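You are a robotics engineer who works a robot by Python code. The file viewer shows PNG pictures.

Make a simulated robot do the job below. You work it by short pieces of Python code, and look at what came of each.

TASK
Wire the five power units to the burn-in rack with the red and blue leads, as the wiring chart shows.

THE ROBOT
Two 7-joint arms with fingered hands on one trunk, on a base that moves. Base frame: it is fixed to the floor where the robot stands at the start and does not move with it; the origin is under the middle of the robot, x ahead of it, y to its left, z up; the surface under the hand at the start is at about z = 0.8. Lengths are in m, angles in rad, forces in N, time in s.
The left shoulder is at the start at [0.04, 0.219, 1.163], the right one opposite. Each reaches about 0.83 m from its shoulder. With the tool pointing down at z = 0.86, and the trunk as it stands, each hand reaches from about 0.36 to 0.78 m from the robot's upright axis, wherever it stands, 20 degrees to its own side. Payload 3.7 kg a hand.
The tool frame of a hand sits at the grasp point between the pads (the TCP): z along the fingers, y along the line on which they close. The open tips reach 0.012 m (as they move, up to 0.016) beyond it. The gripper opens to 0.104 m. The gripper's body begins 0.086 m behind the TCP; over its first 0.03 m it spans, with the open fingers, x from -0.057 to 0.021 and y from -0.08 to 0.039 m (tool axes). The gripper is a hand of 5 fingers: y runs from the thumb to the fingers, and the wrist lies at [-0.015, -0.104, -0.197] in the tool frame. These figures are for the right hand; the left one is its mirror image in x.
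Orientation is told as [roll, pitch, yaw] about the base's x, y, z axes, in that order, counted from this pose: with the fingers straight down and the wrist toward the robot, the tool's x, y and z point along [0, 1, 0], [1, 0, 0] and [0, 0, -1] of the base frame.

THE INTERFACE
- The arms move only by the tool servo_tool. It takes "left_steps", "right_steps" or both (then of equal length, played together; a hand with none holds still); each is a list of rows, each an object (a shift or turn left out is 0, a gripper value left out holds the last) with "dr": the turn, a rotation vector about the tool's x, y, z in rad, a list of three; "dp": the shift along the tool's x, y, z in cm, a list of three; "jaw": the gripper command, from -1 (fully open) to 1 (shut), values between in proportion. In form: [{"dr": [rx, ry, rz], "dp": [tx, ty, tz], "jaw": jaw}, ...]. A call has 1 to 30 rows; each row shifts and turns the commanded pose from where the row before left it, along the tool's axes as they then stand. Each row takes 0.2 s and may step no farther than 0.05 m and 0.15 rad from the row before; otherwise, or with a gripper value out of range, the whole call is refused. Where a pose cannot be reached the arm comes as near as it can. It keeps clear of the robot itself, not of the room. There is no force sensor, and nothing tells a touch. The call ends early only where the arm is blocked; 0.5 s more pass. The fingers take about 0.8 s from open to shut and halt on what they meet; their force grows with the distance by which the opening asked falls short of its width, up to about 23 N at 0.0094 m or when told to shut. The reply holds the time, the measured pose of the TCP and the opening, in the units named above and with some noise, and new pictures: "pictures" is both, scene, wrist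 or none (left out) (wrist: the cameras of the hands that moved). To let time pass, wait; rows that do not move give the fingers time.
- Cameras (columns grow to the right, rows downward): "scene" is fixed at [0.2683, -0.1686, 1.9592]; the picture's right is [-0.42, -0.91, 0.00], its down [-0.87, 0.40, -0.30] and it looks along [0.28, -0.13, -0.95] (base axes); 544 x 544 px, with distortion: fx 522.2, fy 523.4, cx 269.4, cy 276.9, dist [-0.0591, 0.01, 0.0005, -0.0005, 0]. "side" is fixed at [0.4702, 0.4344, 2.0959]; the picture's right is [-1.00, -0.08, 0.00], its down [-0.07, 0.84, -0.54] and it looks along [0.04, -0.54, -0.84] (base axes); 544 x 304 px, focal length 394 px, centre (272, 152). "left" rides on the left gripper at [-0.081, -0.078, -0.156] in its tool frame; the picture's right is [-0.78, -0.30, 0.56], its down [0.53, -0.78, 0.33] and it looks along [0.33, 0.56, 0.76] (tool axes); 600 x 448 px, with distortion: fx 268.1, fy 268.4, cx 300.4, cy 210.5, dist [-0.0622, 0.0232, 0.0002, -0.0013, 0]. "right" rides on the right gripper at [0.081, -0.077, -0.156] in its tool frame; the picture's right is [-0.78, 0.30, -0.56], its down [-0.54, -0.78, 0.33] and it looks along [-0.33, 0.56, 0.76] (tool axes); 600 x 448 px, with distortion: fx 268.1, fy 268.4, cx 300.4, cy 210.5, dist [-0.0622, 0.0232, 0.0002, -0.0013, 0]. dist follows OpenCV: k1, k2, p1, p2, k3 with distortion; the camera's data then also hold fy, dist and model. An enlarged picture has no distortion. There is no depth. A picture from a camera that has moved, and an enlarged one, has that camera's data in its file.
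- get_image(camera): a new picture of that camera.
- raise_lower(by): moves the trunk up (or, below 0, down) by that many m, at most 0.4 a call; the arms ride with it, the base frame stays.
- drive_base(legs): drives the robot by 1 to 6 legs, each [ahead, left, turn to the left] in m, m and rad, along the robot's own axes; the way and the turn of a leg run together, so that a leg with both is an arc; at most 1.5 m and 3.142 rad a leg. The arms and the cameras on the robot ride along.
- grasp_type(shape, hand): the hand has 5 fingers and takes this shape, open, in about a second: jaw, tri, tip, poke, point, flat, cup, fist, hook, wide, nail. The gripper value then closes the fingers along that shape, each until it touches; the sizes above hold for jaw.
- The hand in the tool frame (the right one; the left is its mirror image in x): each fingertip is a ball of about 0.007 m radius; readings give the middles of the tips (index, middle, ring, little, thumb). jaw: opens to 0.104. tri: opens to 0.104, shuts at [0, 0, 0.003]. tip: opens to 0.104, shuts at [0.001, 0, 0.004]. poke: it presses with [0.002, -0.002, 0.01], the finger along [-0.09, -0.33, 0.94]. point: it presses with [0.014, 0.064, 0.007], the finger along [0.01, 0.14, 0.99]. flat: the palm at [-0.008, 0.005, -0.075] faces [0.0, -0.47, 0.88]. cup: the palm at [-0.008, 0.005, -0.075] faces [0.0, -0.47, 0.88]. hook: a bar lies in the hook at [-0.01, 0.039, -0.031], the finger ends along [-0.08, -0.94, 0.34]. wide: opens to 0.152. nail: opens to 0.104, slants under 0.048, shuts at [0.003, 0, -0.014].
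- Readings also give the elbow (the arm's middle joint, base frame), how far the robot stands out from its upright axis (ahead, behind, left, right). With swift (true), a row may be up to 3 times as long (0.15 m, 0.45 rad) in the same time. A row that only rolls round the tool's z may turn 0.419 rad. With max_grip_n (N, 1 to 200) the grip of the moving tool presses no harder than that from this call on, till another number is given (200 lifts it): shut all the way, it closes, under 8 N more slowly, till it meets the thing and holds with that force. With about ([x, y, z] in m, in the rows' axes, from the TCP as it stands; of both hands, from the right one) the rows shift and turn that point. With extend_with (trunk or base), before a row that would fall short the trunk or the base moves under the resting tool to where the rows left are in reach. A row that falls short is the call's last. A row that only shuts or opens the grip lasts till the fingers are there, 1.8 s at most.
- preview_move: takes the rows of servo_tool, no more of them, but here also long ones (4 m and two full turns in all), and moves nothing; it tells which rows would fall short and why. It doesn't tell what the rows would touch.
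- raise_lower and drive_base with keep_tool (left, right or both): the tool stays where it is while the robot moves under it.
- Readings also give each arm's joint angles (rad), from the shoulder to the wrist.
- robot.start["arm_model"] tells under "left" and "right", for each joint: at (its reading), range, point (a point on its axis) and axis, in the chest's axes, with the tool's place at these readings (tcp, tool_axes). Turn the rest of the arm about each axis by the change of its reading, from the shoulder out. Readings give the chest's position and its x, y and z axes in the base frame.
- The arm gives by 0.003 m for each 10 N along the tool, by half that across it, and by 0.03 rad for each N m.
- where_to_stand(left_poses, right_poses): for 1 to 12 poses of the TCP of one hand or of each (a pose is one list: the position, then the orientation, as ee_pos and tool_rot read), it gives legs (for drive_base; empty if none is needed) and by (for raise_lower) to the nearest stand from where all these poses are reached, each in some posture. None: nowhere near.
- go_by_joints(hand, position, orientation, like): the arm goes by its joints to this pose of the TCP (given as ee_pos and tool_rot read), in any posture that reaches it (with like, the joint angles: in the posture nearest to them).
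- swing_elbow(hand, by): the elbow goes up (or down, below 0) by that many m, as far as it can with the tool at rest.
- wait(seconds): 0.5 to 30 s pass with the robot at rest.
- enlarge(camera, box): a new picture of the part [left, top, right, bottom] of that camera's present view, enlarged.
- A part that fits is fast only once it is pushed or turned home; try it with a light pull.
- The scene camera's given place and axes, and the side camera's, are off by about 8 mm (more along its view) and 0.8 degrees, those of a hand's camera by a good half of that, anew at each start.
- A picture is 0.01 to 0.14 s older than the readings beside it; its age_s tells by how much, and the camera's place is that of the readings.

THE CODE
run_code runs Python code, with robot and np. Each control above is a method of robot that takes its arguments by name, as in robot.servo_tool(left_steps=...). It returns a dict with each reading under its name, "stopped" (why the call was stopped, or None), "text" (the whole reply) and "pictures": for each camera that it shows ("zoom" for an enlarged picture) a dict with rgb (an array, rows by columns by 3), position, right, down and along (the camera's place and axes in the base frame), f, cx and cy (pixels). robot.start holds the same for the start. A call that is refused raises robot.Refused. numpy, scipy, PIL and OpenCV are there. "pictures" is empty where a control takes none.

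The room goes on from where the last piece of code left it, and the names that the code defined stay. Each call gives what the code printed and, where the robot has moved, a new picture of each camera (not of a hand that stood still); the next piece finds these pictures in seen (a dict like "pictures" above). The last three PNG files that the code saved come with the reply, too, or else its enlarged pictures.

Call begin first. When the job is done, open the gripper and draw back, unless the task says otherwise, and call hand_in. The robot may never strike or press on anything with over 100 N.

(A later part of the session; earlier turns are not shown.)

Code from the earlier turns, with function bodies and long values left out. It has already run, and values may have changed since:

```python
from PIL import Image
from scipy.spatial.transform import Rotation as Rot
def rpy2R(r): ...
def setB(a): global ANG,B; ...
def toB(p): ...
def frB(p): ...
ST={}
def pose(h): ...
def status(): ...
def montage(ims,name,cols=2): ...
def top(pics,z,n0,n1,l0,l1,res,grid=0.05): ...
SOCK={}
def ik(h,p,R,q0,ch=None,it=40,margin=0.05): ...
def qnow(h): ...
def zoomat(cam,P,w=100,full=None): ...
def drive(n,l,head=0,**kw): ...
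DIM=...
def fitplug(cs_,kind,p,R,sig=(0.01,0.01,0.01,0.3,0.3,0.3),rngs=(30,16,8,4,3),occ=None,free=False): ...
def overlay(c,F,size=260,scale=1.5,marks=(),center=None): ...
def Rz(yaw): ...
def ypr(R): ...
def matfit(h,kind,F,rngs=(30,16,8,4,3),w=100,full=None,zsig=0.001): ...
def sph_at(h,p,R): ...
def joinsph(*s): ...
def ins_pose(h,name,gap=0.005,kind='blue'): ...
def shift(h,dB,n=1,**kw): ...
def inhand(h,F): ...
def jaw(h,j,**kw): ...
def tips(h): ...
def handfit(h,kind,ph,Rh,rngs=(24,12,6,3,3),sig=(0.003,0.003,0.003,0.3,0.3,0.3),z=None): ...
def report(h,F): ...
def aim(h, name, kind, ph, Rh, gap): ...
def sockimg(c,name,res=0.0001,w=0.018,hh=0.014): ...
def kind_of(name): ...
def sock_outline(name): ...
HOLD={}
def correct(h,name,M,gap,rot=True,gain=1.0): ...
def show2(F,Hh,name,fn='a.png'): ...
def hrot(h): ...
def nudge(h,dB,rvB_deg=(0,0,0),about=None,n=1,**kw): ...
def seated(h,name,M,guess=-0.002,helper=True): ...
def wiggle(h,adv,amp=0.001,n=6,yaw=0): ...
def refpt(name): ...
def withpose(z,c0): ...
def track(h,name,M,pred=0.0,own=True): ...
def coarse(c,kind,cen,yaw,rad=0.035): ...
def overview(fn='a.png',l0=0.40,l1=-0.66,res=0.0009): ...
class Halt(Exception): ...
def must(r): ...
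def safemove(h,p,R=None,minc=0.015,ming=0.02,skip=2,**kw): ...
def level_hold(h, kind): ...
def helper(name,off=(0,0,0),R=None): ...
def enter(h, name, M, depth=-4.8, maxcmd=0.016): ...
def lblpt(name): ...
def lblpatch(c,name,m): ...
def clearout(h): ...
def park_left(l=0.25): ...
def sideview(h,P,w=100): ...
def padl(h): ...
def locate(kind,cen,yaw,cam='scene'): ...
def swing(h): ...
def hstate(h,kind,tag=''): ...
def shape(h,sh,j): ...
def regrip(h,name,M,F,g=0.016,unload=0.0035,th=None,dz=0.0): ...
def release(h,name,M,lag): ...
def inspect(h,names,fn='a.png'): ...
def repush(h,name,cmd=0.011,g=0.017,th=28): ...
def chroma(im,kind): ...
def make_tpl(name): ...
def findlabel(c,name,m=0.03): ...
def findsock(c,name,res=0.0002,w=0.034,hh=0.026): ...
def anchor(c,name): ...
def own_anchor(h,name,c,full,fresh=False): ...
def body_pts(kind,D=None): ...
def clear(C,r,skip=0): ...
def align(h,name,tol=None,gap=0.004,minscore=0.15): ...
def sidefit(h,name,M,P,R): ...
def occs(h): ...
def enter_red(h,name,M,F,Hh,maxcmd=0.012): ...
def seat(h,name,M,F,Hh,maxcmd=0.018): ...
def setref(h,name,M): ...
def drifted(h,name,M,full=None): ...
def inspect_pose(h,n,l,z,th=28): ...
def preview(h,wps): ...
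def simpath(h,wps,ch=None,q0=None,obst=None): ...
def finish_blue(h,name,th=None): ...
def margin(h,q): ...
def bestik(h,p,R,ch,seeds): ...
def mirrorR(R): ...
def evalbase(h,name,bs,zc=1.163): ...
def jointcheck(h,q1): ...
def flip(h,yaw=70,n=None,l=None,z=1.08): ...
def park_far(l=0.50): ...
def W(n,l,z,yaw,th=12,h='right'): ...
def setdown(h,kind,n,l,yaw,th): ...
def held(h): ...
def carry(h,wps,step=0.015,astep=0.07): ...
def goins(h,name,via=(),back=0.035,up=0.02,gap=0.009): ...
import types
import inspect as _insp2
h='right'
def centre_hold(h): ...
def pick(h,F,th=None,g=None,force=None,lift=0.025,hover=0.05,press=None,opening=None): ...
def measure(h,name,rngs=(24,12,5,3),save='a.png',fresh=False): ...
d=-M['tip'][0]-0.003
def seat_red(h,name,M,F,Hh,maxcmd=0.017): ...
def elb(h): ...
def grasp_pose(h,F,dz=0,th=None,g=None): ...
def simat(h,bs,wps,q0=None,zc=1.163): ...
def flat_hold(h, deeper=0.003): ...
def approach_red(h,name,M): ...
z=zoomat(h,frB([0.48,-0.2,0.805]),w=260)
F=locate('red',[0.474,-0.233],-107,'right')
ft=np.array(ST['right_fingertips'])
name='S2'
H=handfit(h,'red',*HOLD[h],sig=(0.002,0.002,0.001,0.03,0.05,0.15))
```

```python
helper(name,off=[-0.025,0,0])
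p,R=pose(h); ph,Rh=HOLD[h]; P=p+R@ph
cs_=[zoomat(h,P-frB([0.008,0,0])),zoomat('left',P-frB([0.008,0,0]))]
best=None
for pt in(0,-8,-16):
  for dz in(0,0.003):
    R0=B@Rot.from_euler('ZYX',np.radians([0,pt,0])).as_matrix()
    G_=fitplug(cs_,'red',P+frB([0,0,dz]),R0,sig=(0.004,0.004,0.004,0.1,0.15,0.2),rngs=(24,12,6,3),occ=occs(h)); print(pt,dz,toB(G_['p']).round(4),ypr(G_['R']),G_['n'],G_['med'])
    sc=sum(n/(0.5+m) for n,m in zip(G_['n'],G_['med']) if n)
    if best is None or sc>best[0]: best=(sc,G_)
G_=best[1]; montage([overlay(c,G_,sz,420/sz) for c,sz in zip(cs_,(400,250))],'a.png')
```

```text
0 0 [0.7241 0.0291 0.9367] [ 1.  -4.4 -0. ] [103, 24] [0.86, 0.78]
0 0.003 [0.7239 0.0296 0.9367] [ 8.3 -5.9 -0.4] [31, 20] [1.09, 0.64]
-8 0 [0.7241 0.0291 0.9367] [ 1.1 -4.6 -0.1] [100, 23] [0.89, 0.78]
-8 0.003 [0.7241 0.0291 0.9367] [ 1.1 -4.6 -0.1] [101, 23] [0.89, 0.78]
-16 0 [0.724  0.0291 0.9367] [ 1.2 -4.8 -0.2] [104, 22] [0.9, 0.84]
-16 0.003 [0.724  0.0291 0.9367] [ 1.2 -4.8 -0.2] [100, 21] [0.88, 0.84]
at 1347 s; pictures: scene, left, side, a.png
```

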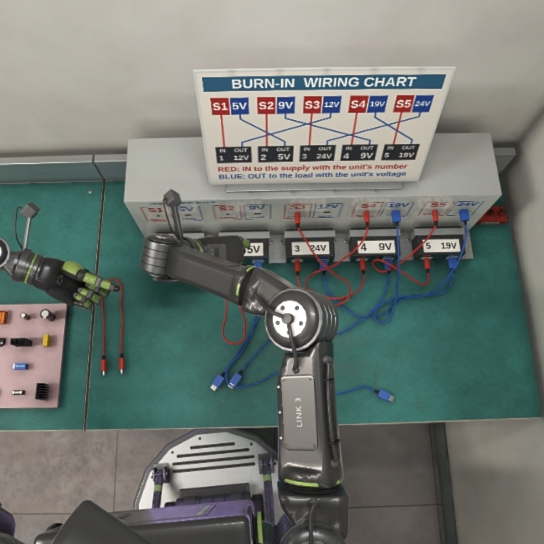

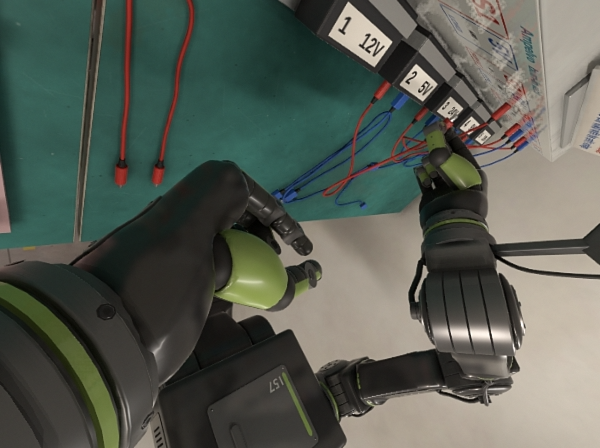

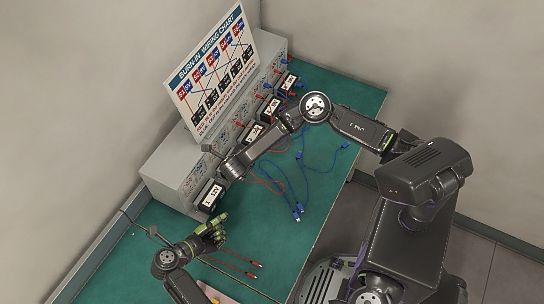

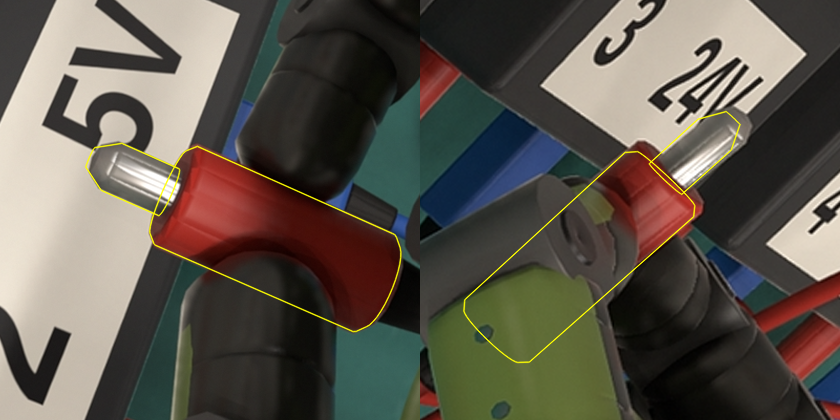

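```python
HOLD[h]=inhand(h,G_); ph,Rh=HOLD[h]; p,R=pose(h)
tipw=G_['p']+DIM['red']['pl']*G_['R'][:,0]
d=SOCK[name]-[0.018,0,0]-toB(tipw); print(d); safemove(h,p+frB(d),R,step=0.012,minc=-0.002)
M=align(h,name,gap=0.016)
```

```text
[ 0.0355 -0.0021 -0.0097]
Traceback (most recent call last):
  File "code197", line 3, in <module>
    d=SOCK[name]-[0.018,0,0]-toB(tipw); print(d); safemove(h,p+frB(d),R,step=0.012,minc=-0.002)
                                                  ~~~~~~~~^^^^^^^^^^^^^^^^^^^^^^^^^^^^^^^^^^^^^
  File "code41", line 28, in safemove
    if c[0]<minc or g<ming: raise Halt('path: clear %s armgap %.3f ik %.4f'%(c,g,e))
                            ^^^^^^^^^^^^^^^^^^^^^^^^^^^^^^^^^^^^^^^^^^^^^^^^^^^^^^^^
Halt: path: clear (-0.06, 'table') armgap 0.015 ik 0.3029
at 1347 s; pictures: none, as the robot has not moved
```

```python
status(); p,R=pose(h)
print(preview(h,[(p+frB(d),R)]), preview(h,[(p+frB(d+[0.03,0,0]),R)]))
for f in(0.25,0.5,1,1.7):
    q,e,_=ik(h,p+frB(d*f),R,qnow(h),None); print(f,q.round(2),round(e,4))
```

```text
left B [0.6018 0.2415 1.0109] z [0.22 0.97 0.06] x [ 0.49 -0.05 -0.87] gap 0.0075 tip elb [0.367 0.535 1.075] q [ 1.21  0.68 -1.17  1.18  2.35 -1.51  1.51]
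right B [0.7126 0.0281 0.9258] z [-0.23  0.25  0.94] x [-0.45 -0.89  0.12] gap 0.0081 nail elb [ 0.479 -0.105  1.207] q [ 1.76  0.12 -2.06  1.25 -1.78  1.66 -0.29]
base B [0.1091 0.11  ] head 4.0 chest z 1.1577 t 1346.9
every row is in reach every row is in reach
0.25 [ 1.33 -0.28 -2.52  0.8  -2.81  1.96  2.34] 0.3056
0.5 [ 1.31 -0.29 -2.52  0.73 -2.81  1.96  2.34] 0.3003
1 [ 1.47 -0.12 -2.52  1.19 -2.81  1.96  2.48] 0.2788
1.7 [ 1.42 -0.14 -2.52  1.06 -2.81  1.96  2.46] 0.2857
at 1347 s; pictures: scene, side
```

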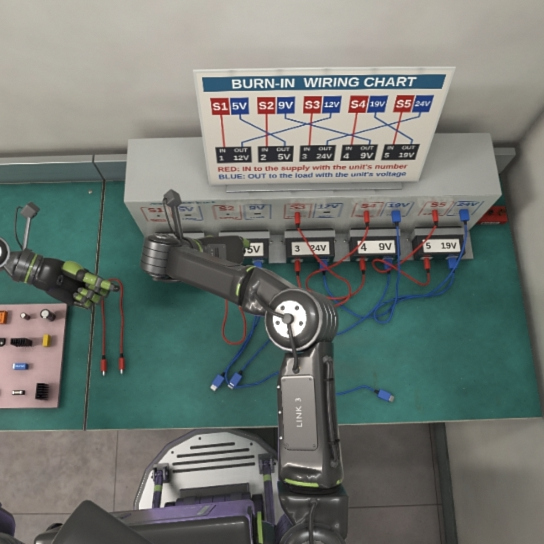

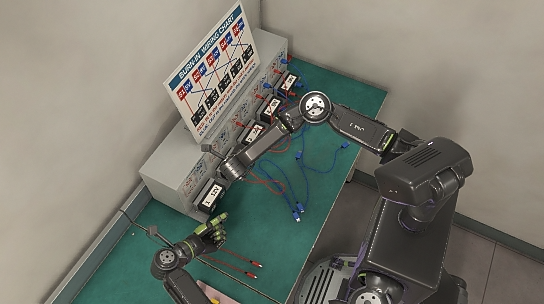

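```python
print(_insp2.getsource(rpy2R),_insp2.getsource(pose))
R0=np.array([[0,1,0],[1,0,0],[0,0,-1.]]).T
import dis
used=set()
def scan(co):
    for ins in dis.get_instructions(co):
        if ins.opname=='LOAD_GLOBAL': used.add(ins.argval)
    for c_ in co.co_consts:
        if isinstance(c_,types.CodeType): scan(c_)
for k_,v_ in list(globals().items()):
    if isinstance(v_,types.FunctionType) and v_.__code__.co_filename.startswith('code'): scan(v_.__code__)
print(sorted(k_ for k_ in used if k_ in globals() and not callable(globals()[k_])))
status(); p,R=pose(h); print(ik(h,p,R,qnow(h),None)[:2])
```

```text
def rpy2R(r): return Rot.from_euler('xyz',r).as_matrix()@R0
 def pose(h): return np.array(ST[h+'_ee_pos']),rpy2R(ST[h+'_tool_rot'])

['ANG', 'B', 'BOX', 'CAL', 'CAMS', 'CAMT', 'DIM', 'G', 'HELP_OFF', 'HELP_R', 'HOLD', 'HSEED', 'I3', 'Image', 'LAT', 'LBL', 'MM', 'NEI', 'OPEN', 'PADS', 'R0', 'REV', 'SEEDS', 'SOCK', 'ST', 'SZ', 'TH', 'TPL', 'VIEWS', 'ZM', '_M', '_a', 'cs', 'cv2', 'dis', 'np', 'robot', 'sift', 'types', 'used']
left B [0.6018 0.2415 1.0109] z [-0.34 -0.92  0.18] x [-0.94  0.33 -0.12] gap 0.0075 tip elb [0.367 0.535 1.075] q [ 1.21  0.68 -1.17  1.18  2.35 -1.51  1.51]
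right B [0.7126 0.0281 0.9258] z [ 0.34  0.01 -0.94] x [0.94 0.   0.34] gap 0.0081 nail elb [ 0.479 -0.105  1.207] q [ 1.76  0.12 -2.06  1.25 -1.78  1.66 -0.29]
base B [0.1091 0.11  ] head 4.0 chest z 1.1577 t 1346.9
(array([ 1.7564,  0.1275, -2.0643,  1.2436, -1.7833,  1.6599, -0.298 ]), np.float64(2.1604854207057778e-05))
at 1347 s; pictures: none, as the robot has not moved
```

```python
def rpy2R(r,_R=np.array([[0,1,0],[1,0,0],[0,0,-1.]]).T): return Rot.from_euler('xyz',r).as_matrix()@_R
HOLD[h]=inhand(h,G_); p,R=pose(h); print(HOLD[h][0])
safemove(h,p+frB(d),R,step=0.012,minc=-0.002)
M=align(h,name,gap=0.016)
```

```text
[ 0.0145 -0.0009 -0.0063]
S2  tip [-18.2    0.15  -2.17] ypr [ 1.4 -3.5 -0.1] n [53, 25] [0.92, 0.49] shifts [ 0.6 -0.2  0.1] [-1.6  0.3 -1.5] [0.29, 0.16] ph [13.3  0.2 -6.6]
S2  tip [-16.76   2.19   0.35] ypr [ 1.6 -4.3 -0.1] n [64, 28] [0.73, 0.5] shifts [-0.5  1.7 -0.9] [-1.5  0.4 -1.5] [0.25, 0.1] ph [14.8 -0.6 -7.6]
Traceback (most recent call last):
  File "code200", line 4, in <module>
    M=align(h,name,gap=0.016)
  File "code71", line 5, in align
    if min(c['score'] for c in M['cams'])<minscore or max(np.linalg.norm(c['shift']) for c in M['cams'])>0.006 or min(M['n'])<(20 if kind=='blue' else 7): raise Halt('doubtful measure')
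                                                                                                                                                           ^^^^^^^^^^^^^^^^^^^^^^^^^^^^^^
Halt: doubtful measure
at 1349 s; pictures: scene, right, side, a.png
```

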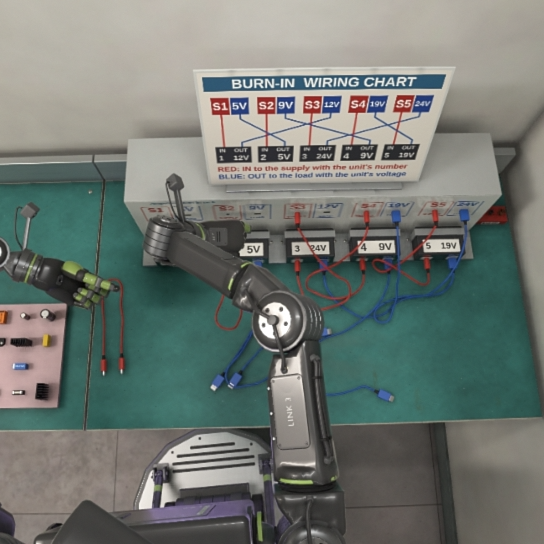

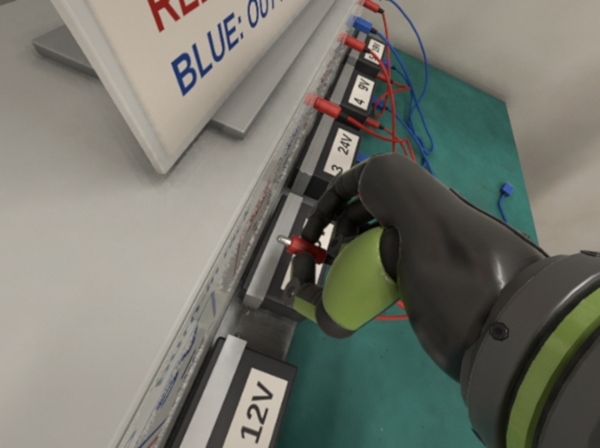

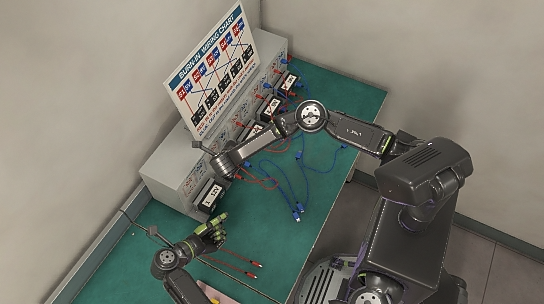

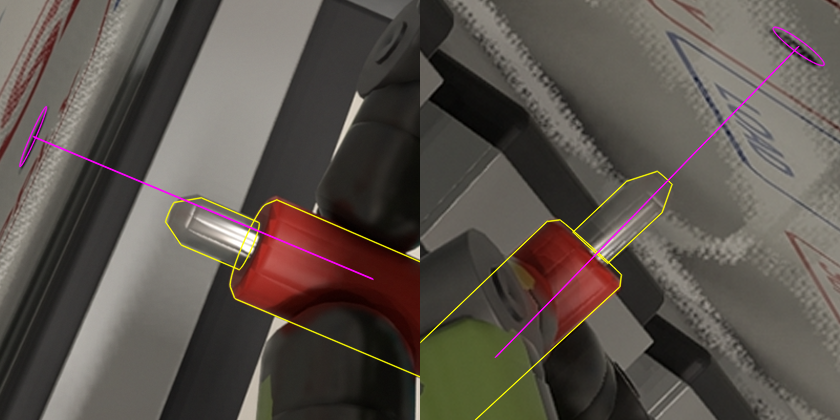

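```python
M=align(h,name,gap=0.016,minscore=0.07)
```

```text
S2  tip [-16.75   2.18   0.34] ypr [ 1.6 -4.3 -0.1] n [62, 28] [0.66, 0.52] shifts [-0.5  1.7 -0.9] [-1.5  0.4 -1.5] [0.25, 0.1] ph [14.8 -0.6 -7.6]
S2  tip [-16.78  -0.02   0.33] ypr [ 2.  -5.  -0.2] n [68, 27] [0.52, 0.56] shifts [-0.1  0.5 -0.3] [-1.5  0.3 -1.4] [0.42, 0.1] ph [14.1 -1.3 -7.5]
at 1350 s; pictures: scene, side, a.png
```

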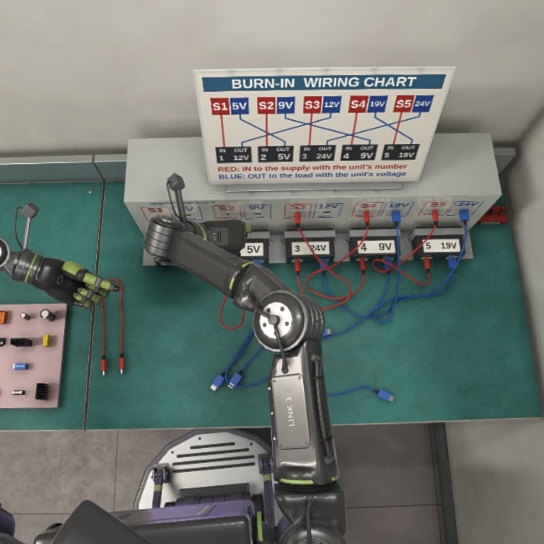

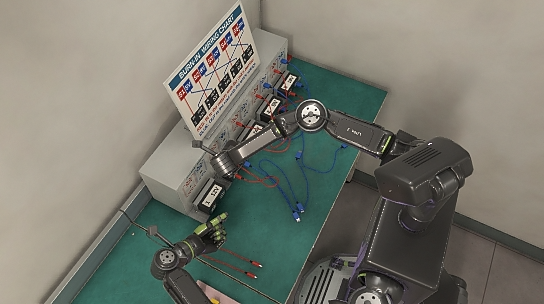

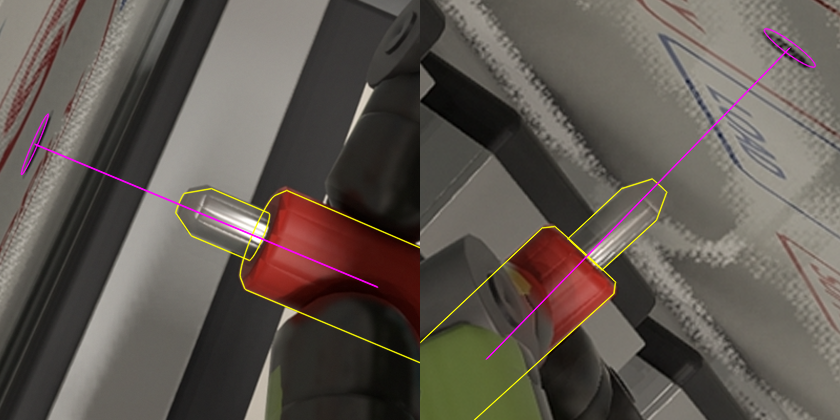

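```python
def approach_red(h,name,M):
    d=-M['tip'][0]-0.003; nudge(h,[d,-0.7*M['tip'][1],0],n=4); F,Hh=track(h,name,M,d); show2(F,Hh,name,'b.png')
    tz=F['sh'][2]-9.3*np.sin(np.radians(ypr(F['R'])[1])); print('tip z',round(tz,2))
    if abs(tz)>0.8: nudge(h,[0,0,-0.0007*tz]); F,Hh=track(h,name,M)
    return F,Hh
F,Hh=approach_red(h,name,M); F,Hh=enter_red(h,name,M,F,Hh)
```

```text
sh [-12.9  -0.3  -1.3] pitch -6.0 [32] drift [0. 0. 0.] | own yaw 1.7 pad-sh [-13.7  -0.6   1.9] [71] | tcp [763.1  24.9 915.1] gap 0.0081
tip z -0.31
  sh [-7.9 -0.3 -1.7] pitch -7.5 [23] drift [-0.1 -0.   0. ] | own yaw 1.2 pad-sh [-13.   -2.8   2.4] [93] | tcp [769.1  24.6 916.8] gap 0.0074
  sh [-8.7 -0.3 -0.4] pitch -7.7 [29] drift [-0.5 -0.6  1. ] | own yaw -1.4 pad-sh [-13.7  -3.9   1.9] [76] | tcp [767.8  23.3 914.9] gap 0.0048
  sh [-7.4 -0.2 -1.4] pitch -8.0 [21] drift [-0.2 -0.2  0.3] | own yaw -0.8 pad-sh [-12.   -2.1   1.5] [74] | tcp [770.1  25.8 915.7] gap 0.0047
  sh [-6.7 -0.2 -1.2] pitch -7.0 [21] drift [-0.2 -0.1  0.2] | own yaw 0.8 pad-sh [-11.6  -2.4   1.7] [79] | tcp [771.2  24.8 916.1] gap 0.0049
  sh [-5.4 -0.2 -0.8] pitch -6.4 [18] drift [-0.5 -0.4  0.6] | own yaw 1.5 pad-sh [-12.6  -1.4   1.5] [67] | tcp [772.4  25.8 917.6] gap 0.0049
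  sh [-4.7 -0.2 -0.6] pitch -6.4 [18] drift [-0.6 -0.5  0.7] | own yaw 0.4 pad-sh [-9.7 -1.5  1.8] [64] | tcp [773.8  25.3 916.6] gap 0.0049
at 1358 s; pictures: scene, right, side, b.png, a.png
```

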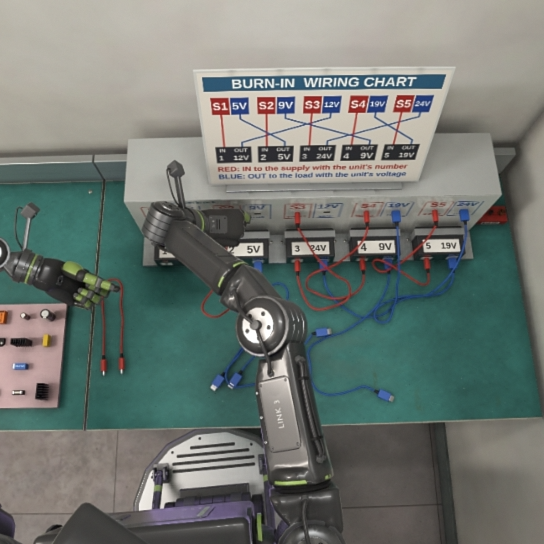

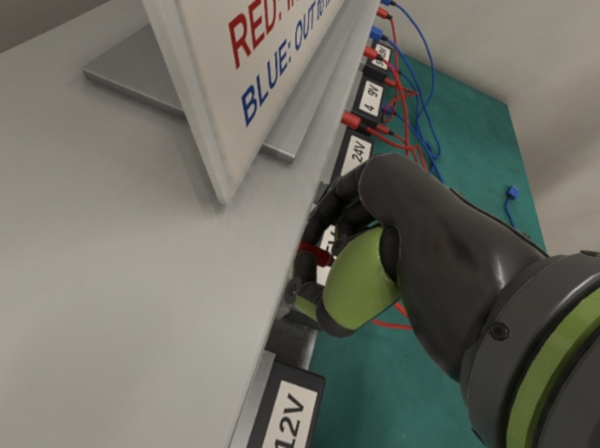

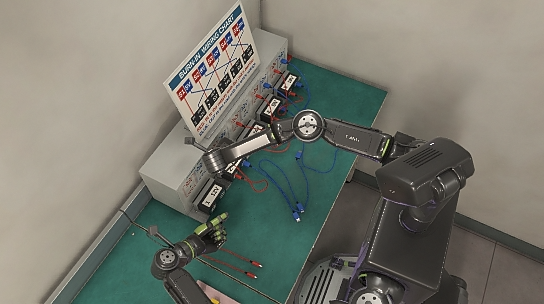

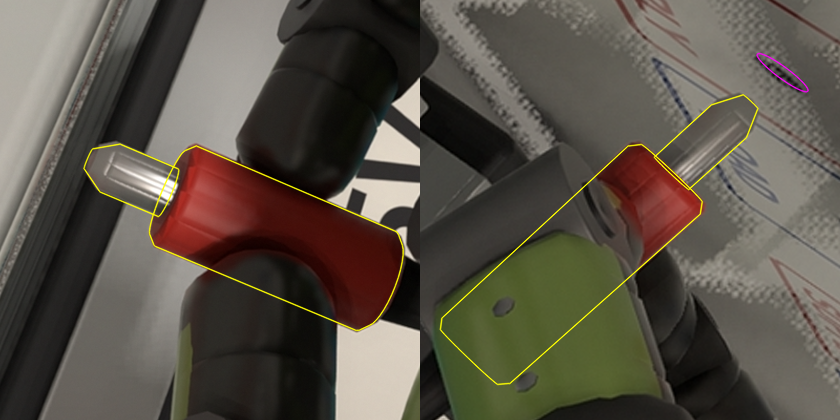

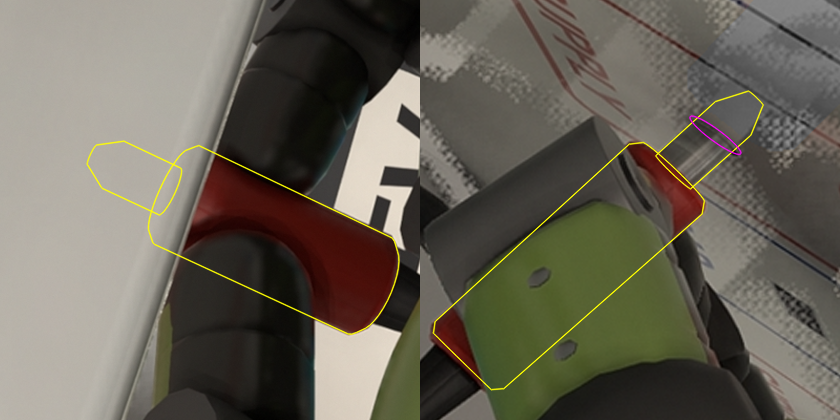

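```python
F,Hh=regrip(h,name,M,F,g=0.0165,unload=0.003,th=21,dz=0.004+toB(M['d0'])[2]); print(tips(h))
F,Hh,lag=seat_red(h,name,M,F,Hh)
if F['sh'][0]<-1.2: raise Halt('not seated')
release(h,name,M,lag); F,_=track(h,name,M,own=False); clearout(h)
must(nudge('left',[-0.03,0.08,0.04],n=3))
inspect_pose(h,0.75,0.06,1.17); inspect(h,['S2','IN2','S3'])
```

```text
sh [-4.8 -0.1 -0.9] pitch -5.3 [41] drift [-0.1 -0.1  0.2] | own yaw -2.8 pad-sh [-15.8  -1.4   1.6] [140] | tcp [769.4  24.7 915.8] gap 0.024
  sh [-4.8 -0.  -0.9] pitch -5.6 [50] drift [-0.2 -0.2  0.3] | own yaw -4.2 pad-sh [-18.5  -0.6   1.5] [67] | tcp [766.7  26.3 916.5] gap 0.0048
gap 0.0048 idx [ 0.0039  0.008  -0.0133] th [ 0.0028 -0.0119 -0.0163]
  sh [-4.8  0.  -0.8] pitch -6.1 [39] drift [-0.7 -0.5  0.7] | own yaw -4.0 pad-sh [-15.1  -1.3   1.2] [78] | tcp [769.3  26.6 916.8] gap 0.0048
  sh [-4.6  0.1 -0.5] pitch -5.9 [40] drift [-0.9 -0.7  1. ] | own yaw -3.3 pad-sh [-15.2  -0.4   0.7] [61] | tcp [769.7  26.7 915.4] gap 0.0048
  sh [-2.   0.2 -0.3] pitch -4.7 [36] drift [-0.7 -0.6  0.9] | own yaw -0.0 pad-sh [-14.3  -0.2   0.6] [42] | tcp [773.1  26.  916. ] gap 0.0049
  sh [-0.4  0.3  0. ] pitch -4.8 [29] drift [-0.9 -0.7  1. ] | own yaw -1.1 pad-sh [-14.9  -0.9   0.7] [22] | tcp [775.1  25.6 916.1] gap 0.0049
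  sh [-0.1  0.3  0.3] pitch -4.0 [33] drift [-1.3 -0.8  1. ] | own yaw -0.1 pad-sh [-14.   -1.    0.9] [32] | tcp [775.6  25.7 916.4] gap 0.0048
cmd 0.013 lag 8.3 gap 0.0048 idx [ 0.0034  0.0081 -0.0138] th [-0.0003 -0.0107 -0.016 ]
  sh [-0.3  0.3 -0. ] pitch -3.5 [28] drift [-0.2 -0.2  0.3]  | tcp [771.6  23.6 920. ] gap 0.0254
camera at [0.7507 0.064  1.1705]
at 1373 s; pictures: scene, right, left, side, b.png, a.png
```

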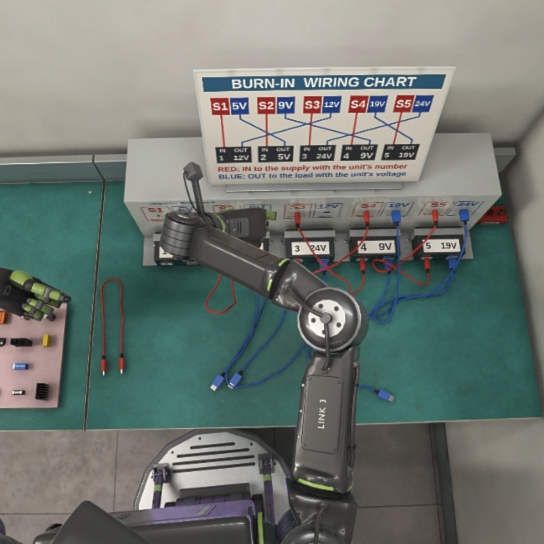

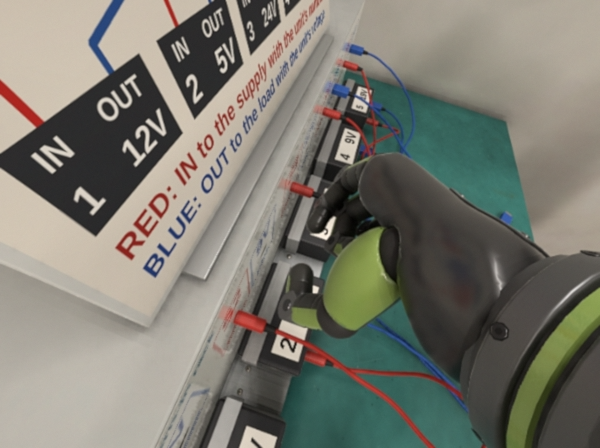

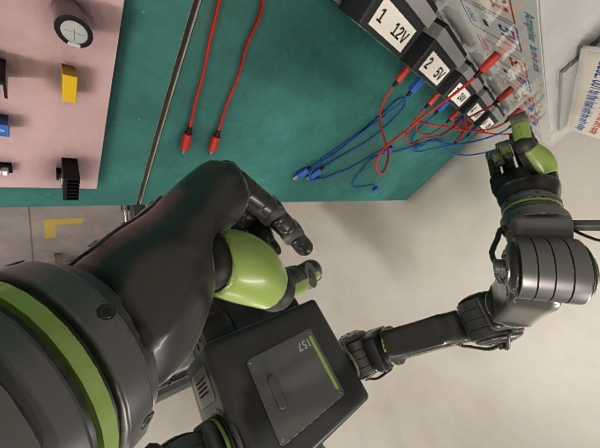

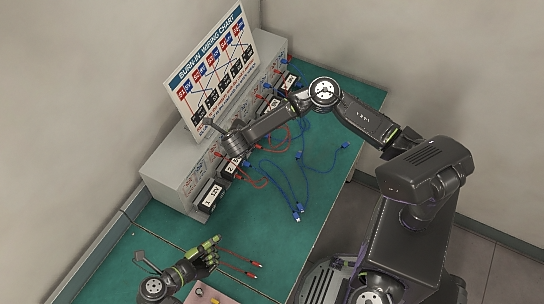

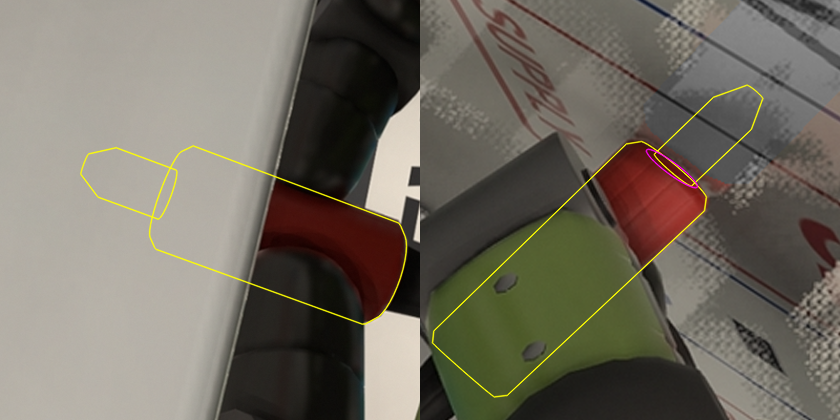

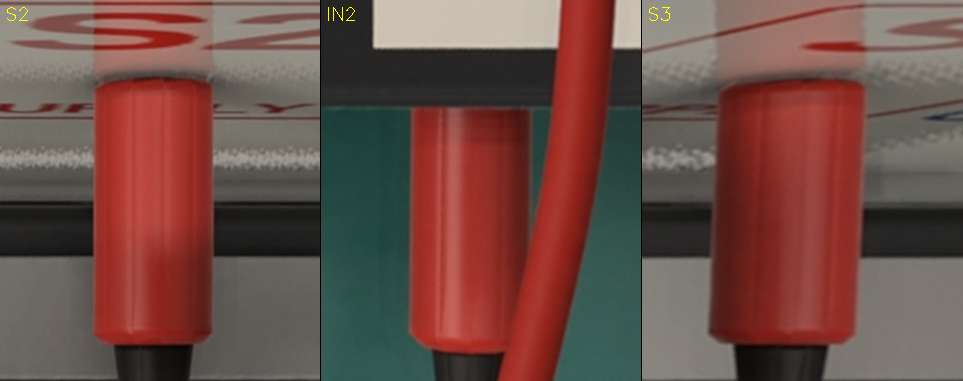

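```python
park_far(0.58)
safemove(h,*W(0.64,-0.05,1.05,0,20),skip=0); safemove(h,*W(0.56,-0.42,1.05,0,20),skip=0); shape(h,'tip',0.5); TH=27
overview(l0=0.38,l1=-0.42,res=0.0007)
```

```text
at 1383 s; pictures: scene, right, left, side, a.png
```

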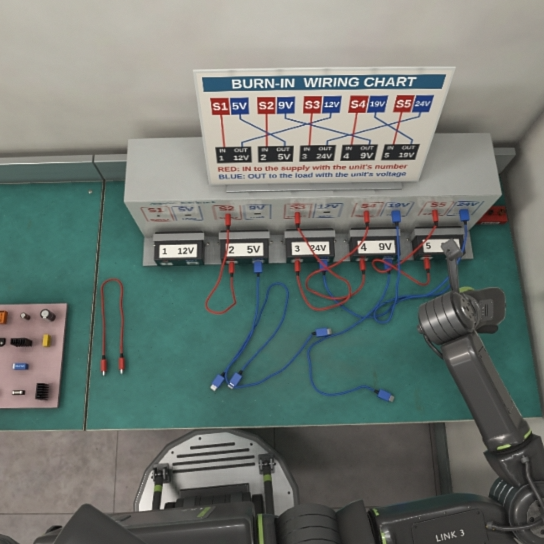

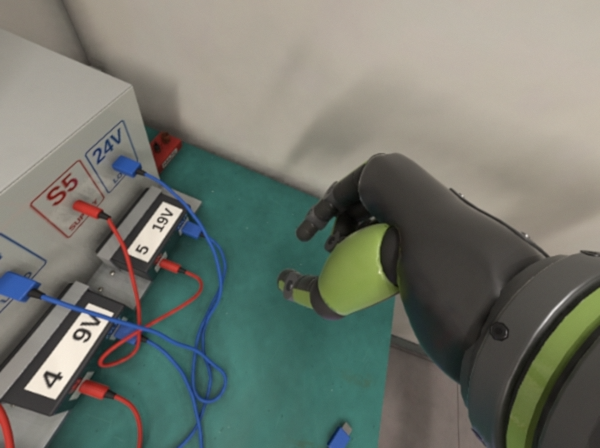

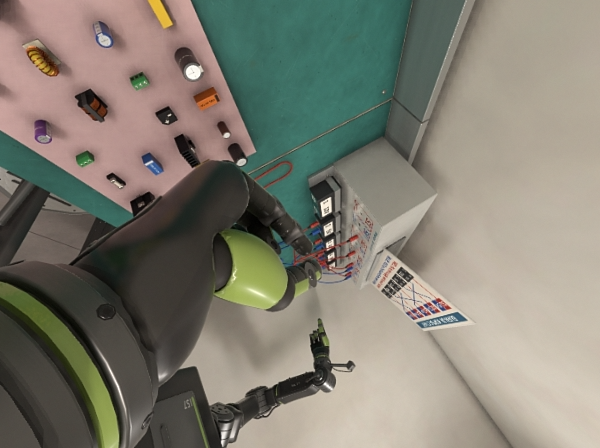

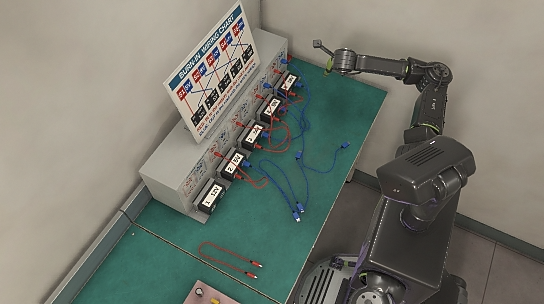

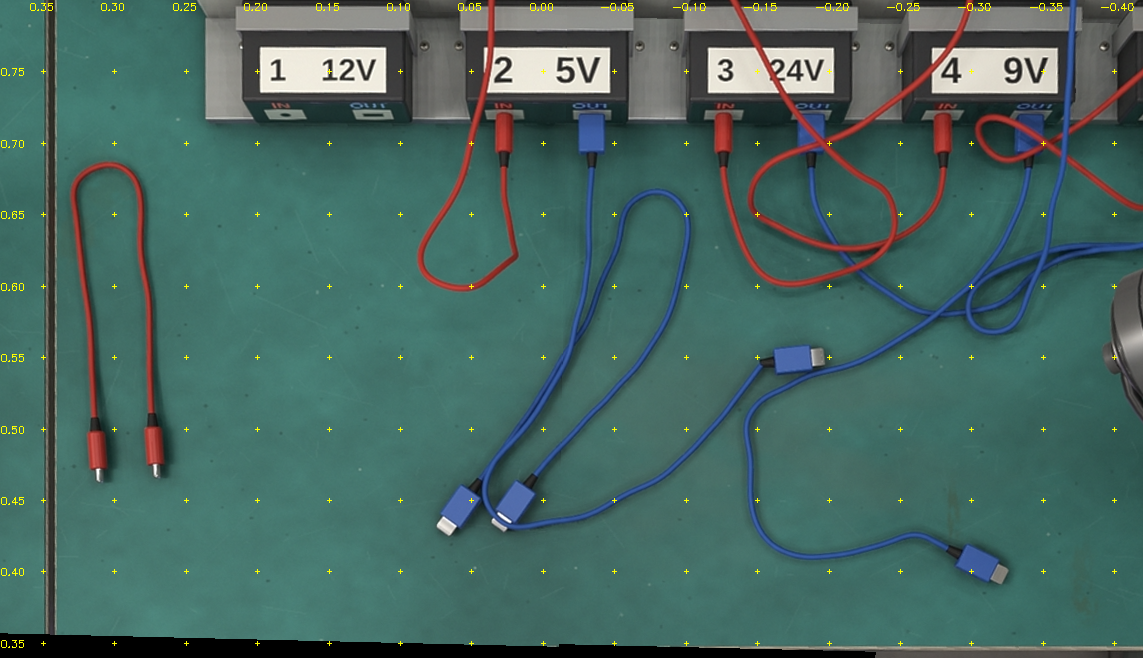

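```python
for bs in[(0.11,0.11,4),(0.11,0.12,12),(0.1,0.14,15),(0.12,0.1,20),(0.055,0.35,12),(0.055,0.25,12),(0.07,0.19,15),(0.04,0.3,15)]:
    print(bs,round(np.hypot(0.39-bs[0],0.326-bs[1]),3),[(nm,evalbase(h,nm,bs)) for nm in('OUT1','IN1','5V','S1')])
simat(h,(0.05,-0.07,0),[W(0.41,-0.305,0.88,-112,27),W(0.405,-0.305,0.808,-112,27),W(0.44,-0.43,0.81,-90,27)],[1.5,0.5,-1.95,1.0,-1.0,1.8,1.2])
simat(h,(0.05,-0.07,0),[W(0.48,-0.08,0.96,70,27),W(0.446,0.056,0.87,147,27),W(0.446,0.056,0.808,147,27),W(0.52,0.1,0.89,80,27)],[1.82,0.57,-1.96,2.31,-2.39,1.35,-0.62])
```

```text
(0.11, 0.11, 4) 0.354 [('OUT1', (0.26, 0.45)), ('IN1', (-1, 0.29)), ('5V', (0.09, 0.32)), ('S1', (-1, 0.13))]
(0.11, 0.12, 12) 0.348 [('OUT1', (0.27, 0.39)), ('IN1', (0.22, 0.22)), ('5V', (0.26, 0.25)), ('S1', (-1, 0.04))]
(0.1, 0.14, 15) 0.345 [('OUT1', (0.29, 0.37)), ('IN1', (0.3, 0.2)), ('5V', (0.27, 0.22)), ('S1', (-1, -1))]
(0.12, 0.1, 20) 0.352 [('OUT1', (0.24, 0.25)), ('IN1', (0.25, -1)), ('5V', (0.21, 0.08)), ('S1', (0.2, -1))]
(0.055, 0.35, 12) 0.336 [('OUT1', (0.35, 0.35)), ('IN1', (0.35, 0.36)), ('5V', (0.35, 0.21)), ('S1', (0.36, 0.22))]
(0.055, 0.25, 12) 0.344 [('OUT1', (0.36, 0.34)), ('IN1', (0.41, 0.28)), ('5V', (0.41, 0.19)), ('S1', (-1, -1))]
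(0.07, 0.19, 15) 0.348 [('OUT1', (0.36, 0.3)), ('IN1', (0.35, 0.17)), ('5V', (0.34, 0.08)), ('S1', (-1, -1))]
(0.04, 0.3, 15) 0.351 [('OUT1', (0.31, 0.16)), ('IN1', (0.38, 0.06)), ('5V', (0.37, -1)), ('S1', (0.25, -1))]
    [ 0.41 -0.3   0.88] (0.0954, 'table') err 0.0 margin 0.23 [ 1.59  0.59 -1.98  1.52 -1.01  1.77  1.4 ] elb [ 0.36 -0.45  1.16]
    [ 0.41 -0.3   0.81] (0.0234, 'table') err 0.0 margin 0.34 [ 1.46  0.54 -2.02  1.42 -1.09  1.67  1.34] elb [ 0.37 -0.44  1.12]
    [ 0.44 -0.43  0.81] (0.0237, 'table') err 0.0 margin 0.25 [ 1.53  0.68 -2.13  1.41 -1.37  1.76  0.86] elb [ 0.35 -0.47  1.14]
    [ 0.48 -0.08  0.96] (0.1754, 'table') err 0.0 margin 0.12 [ 1.81  0.49 -1.94  2.27 -2.37  1.32 -0.65] elb [ 0.37 -0.42  1.23]
    [0.45 0.05 0.87] (0.0854, 'table') err 0.0001 margin 0.05 [ 1.94 -0.05 -2.52  1.61 -2.29 -0.25 -1.42] elb [ 0.39 -0.26  1.26]
    [0.45 0.05 0.81] (0.0234, 'table') err 0.0 margin 0.06 [ 1.75 -0.04 -2.5   1.51 -2.32 -0.2  -1.52] elb [ 0.41 -0.26  1.2 ]
    [0.52 0.1  0.89] (0.0309, 'table') err 0.0001 margin 0.38 [ 1.5   0.01 -1.82  1.65 -2.48  1.21 -0.88] elb [ 0.41 -0.27  1.14]
at 1383 s; pictures: none, as the robot has not moved
```

```python
safemove(h,*W(0.55,-0.15,1.02,-60,25),skip=0); print(elb(h))
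drive(0.05,-0.07,0); status()
F=locate('blue',[0.405,-0.305],-112,'right' if False else 'side')
safemove(h,*grasp_pose(h,F,0.09,27),skip=0); F=matfit(h,'blue',F,rngs=(40,20,8,4,3))
H=pick(h,F,th=27,lift=0.018)
carry(h,[W(0.42,-0.38,0.825,-100,27)]); setdown(h,'blue',0.44,-0.43,-90,27); print(elb(h))
safemove(h,*W(0.48,-0.28,0.98,-30,27),skip=0)
```

```text
[ 0.425 -0.237  1.29 ]
left B [0.5718 0.3647 1.0783] z [ 0.35 -0.92  0.17] x [-0.92 -0.37 -0.12] gap 0.0075 tip elb [0.193 0.449 1.127] q [ 1.17  1.28 -1.02  1.03  2.49 -1.47  1.57]
right B [ 0.4715 -0.3576  1.0239] z [ 0.18 -0.38 -0.91] x [ 0.4  -0.81  0.42] gap 0.0265 tip elb [ 0.344 -0.44   1.289] q [ 2.09  0.55 -2.19  1.7  -1.17  1.98  0.63]
base B [ 0.0509 -0.0686] head -0.1 chest z 1.1604 t 1388.4
located [ 0.4006 -0.3133  0.8048] [-116.     0.1    0. ] [33] [0.2]
mat fit [ 0.4001 -0.3161  0.8047] [-116.9    0.2   -0.1] [78] [0.07]
mat fit [ 0.4007 -0.3186  0.8048] [-117.2    0.5   -0.5] [123] [0.12]
mat fit [ 0.4016 -0.3169  0.8048] [-117.1    0.5   -1. ] [163] [0.22]
pad-shoulder in plug axes [-13.5   1.3   3.7] pad z 0.8097
plug [ 0.4014 -0.3175  0.8217] ypr [-117.3    1.4   -2.8] n [108] [0.18] idx in plug [-13.6 -14.6   1. ] thumb [-12.8  14.1   4. ] gap 0.0156
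[ 0.343 -0.483  1.193]
at 1405 s; pictures: scene, right, left, side, a.png
```

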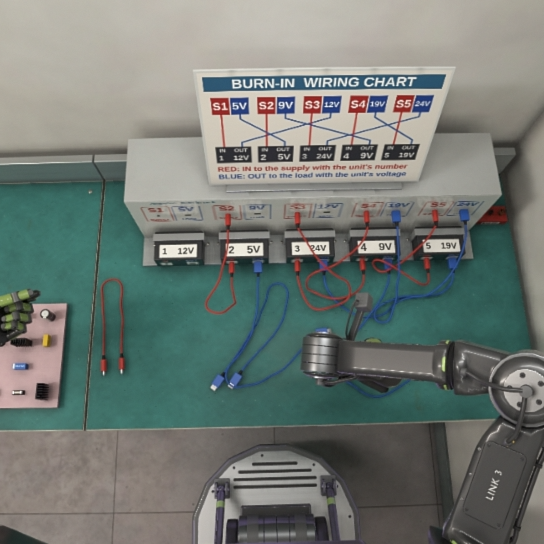

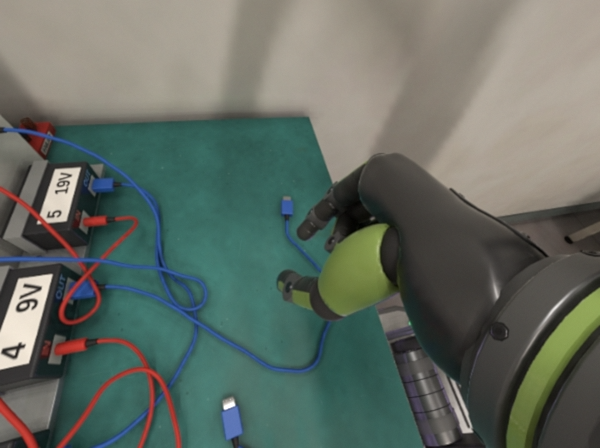

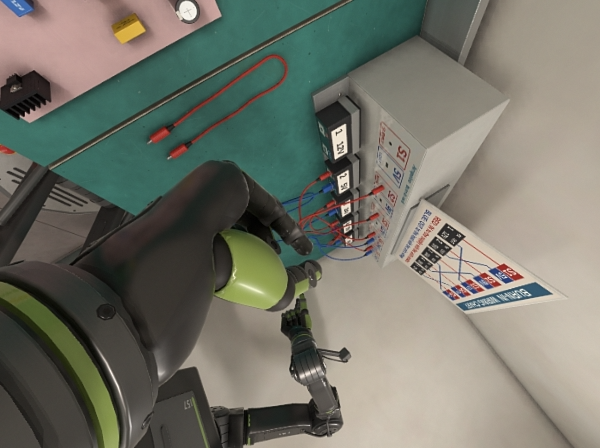

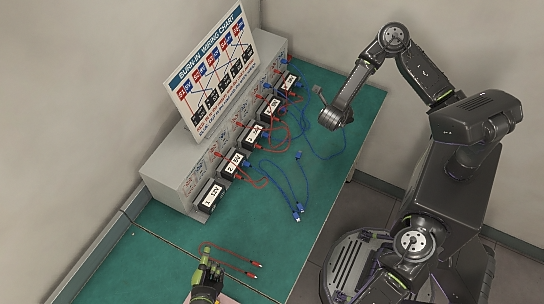

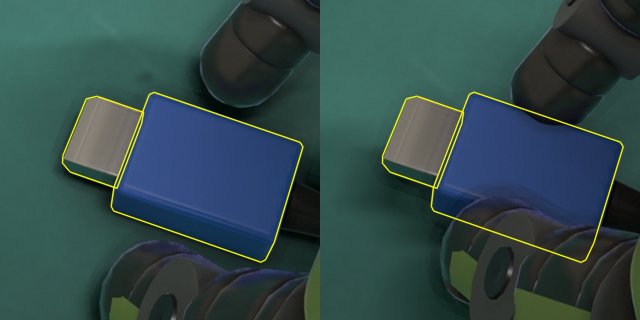

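```python
print(evalbase(h,'OUT1',(0.065,0.16,8)),evalbase(h,'5V',(0.065,0.16,8)))
safemove(h,*W(0.50,-0.22,1.0,-30,15),skip=0)
drive(0.06,0.16,8); status()
safemove(h,*W(0.45,0.04,0.90,-33,12),skip=0)
F=locate('blue',[0.445,0.058],147,'right')
z=zoomat(h,F['p'],w=170); Image.fromarray(top([z],0.805,0.39,0.50,0.11,-0.01,0.0002,0.02)).save('a.png')
```

```text
(0.37, 0.38) (0.19, 0.24)
left B [0.5157 0.6614 1.079 ] z [ 0.47 -0.86  0.18] x [-0.86 -0.49 -0.12] gap 0.0075 tip elb [0.13  0.692 1.132] q [ 1.17  1.28 -1.04  1.03  2.49 -1.46  1.56]
right B [0.5223 0.0708 1.0032] z [ 0.24 -0.09 -0.97] x [ 0.9  -0.36  0.26] gap 0.0274 tip elb [ 0.422 -0.075  1.294] q [ 2.04  0.25 -2.08  1.67 -1.23  1.86  0.26]
base B [0.0611 0.1597] head 8.1 chest z 1.1617 t 1408.4
located [0.4362 0.0635 0.8049] [144.1   0.7  -0.2] [117] [0.12]
at 1410 s; pictures: scene, right, left, side, a.png
```

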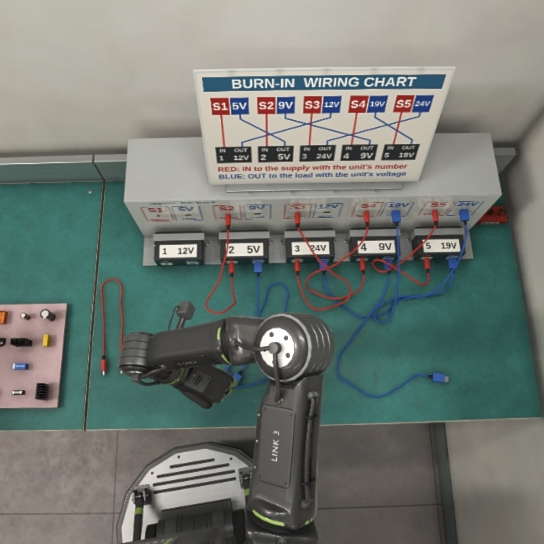

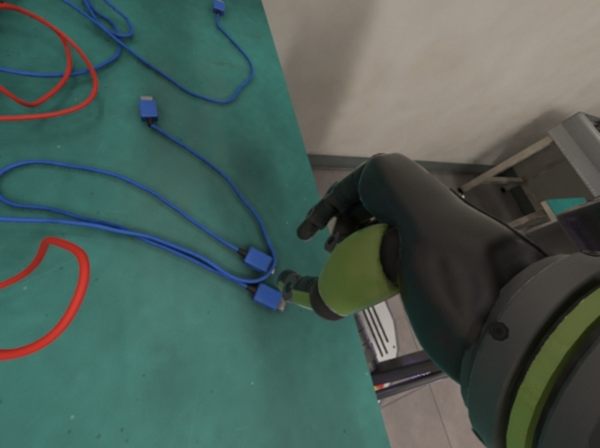

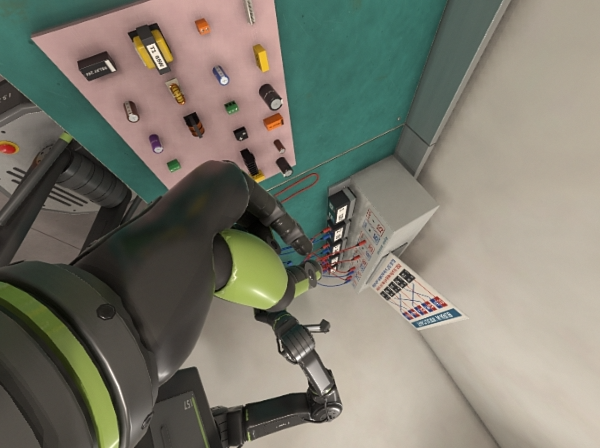

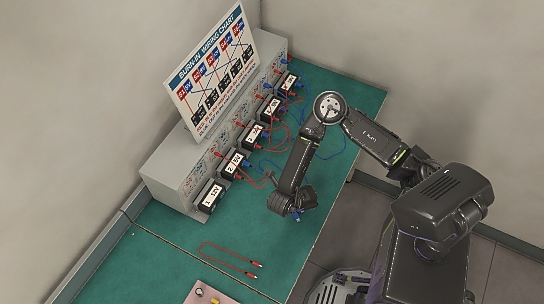

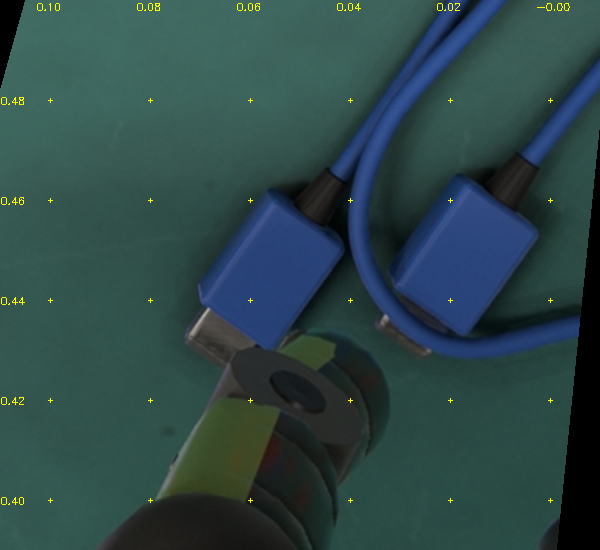

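```python
REV=180
try: H=pick(h,F,th=12,g=0.008,lift=0.016,opening=0.57); print(tips(h))
finally: REV=0
t=preview(h,[W(0.45,0.14,0.826,-75,12),W(0.51,0.19,0.826,-135,12),W(0.585,0.19,0.81,-185,12)]); print(t)
carry(h,[W(0.45,0.14,0.826,-75,12),W(0.51,0.19,0.826,-135,12)],step=0.015,astep=0.08)
setdown(h,'blue',0.585,0.19,-185,12)
safemove(h,*W(0.52,0.16,0.96,-130,14),skip=0); safemove(h,*W(0.53,0.12,0.97,-50,20),skip=0); safemove(h,*W(0.55,0.14,0.94,15,27),skip=0)
z=zoomat(h,frB([0.56,0.15,0.805]),w=300); Image.fromarray(top([z],0.805,0.44,0.70,0.30,0.0,0.0004,0.05)).save('b.png')
```

```text
mat fit [0.4355 0.0637 0.8053] [144.2   0.8   0.5] [150] [0.15]
mat fit [0.4356 0.0631 0.8041] [144.3   0.5   0.4] [156] [0.2]
pad-shoulder in plug axes [-7.3 -2.5  2.7] pad z 0.8078
plug [0.4366 0.0632 0.819 ] ypr [143.5  -0.    1.5] n [121] [0.29] idx in plug [-6.5 13.   2.6] thumb [ -6.  -16.5   4.8] gap 0.0141
gap 0.0141 idx [0.0002 0.0142 0.0042] th [ 0.0004 -0.0153  0.0028]
every row is in reach
at 1437 s; pictures: scene, right, side, a.png, b.png
```

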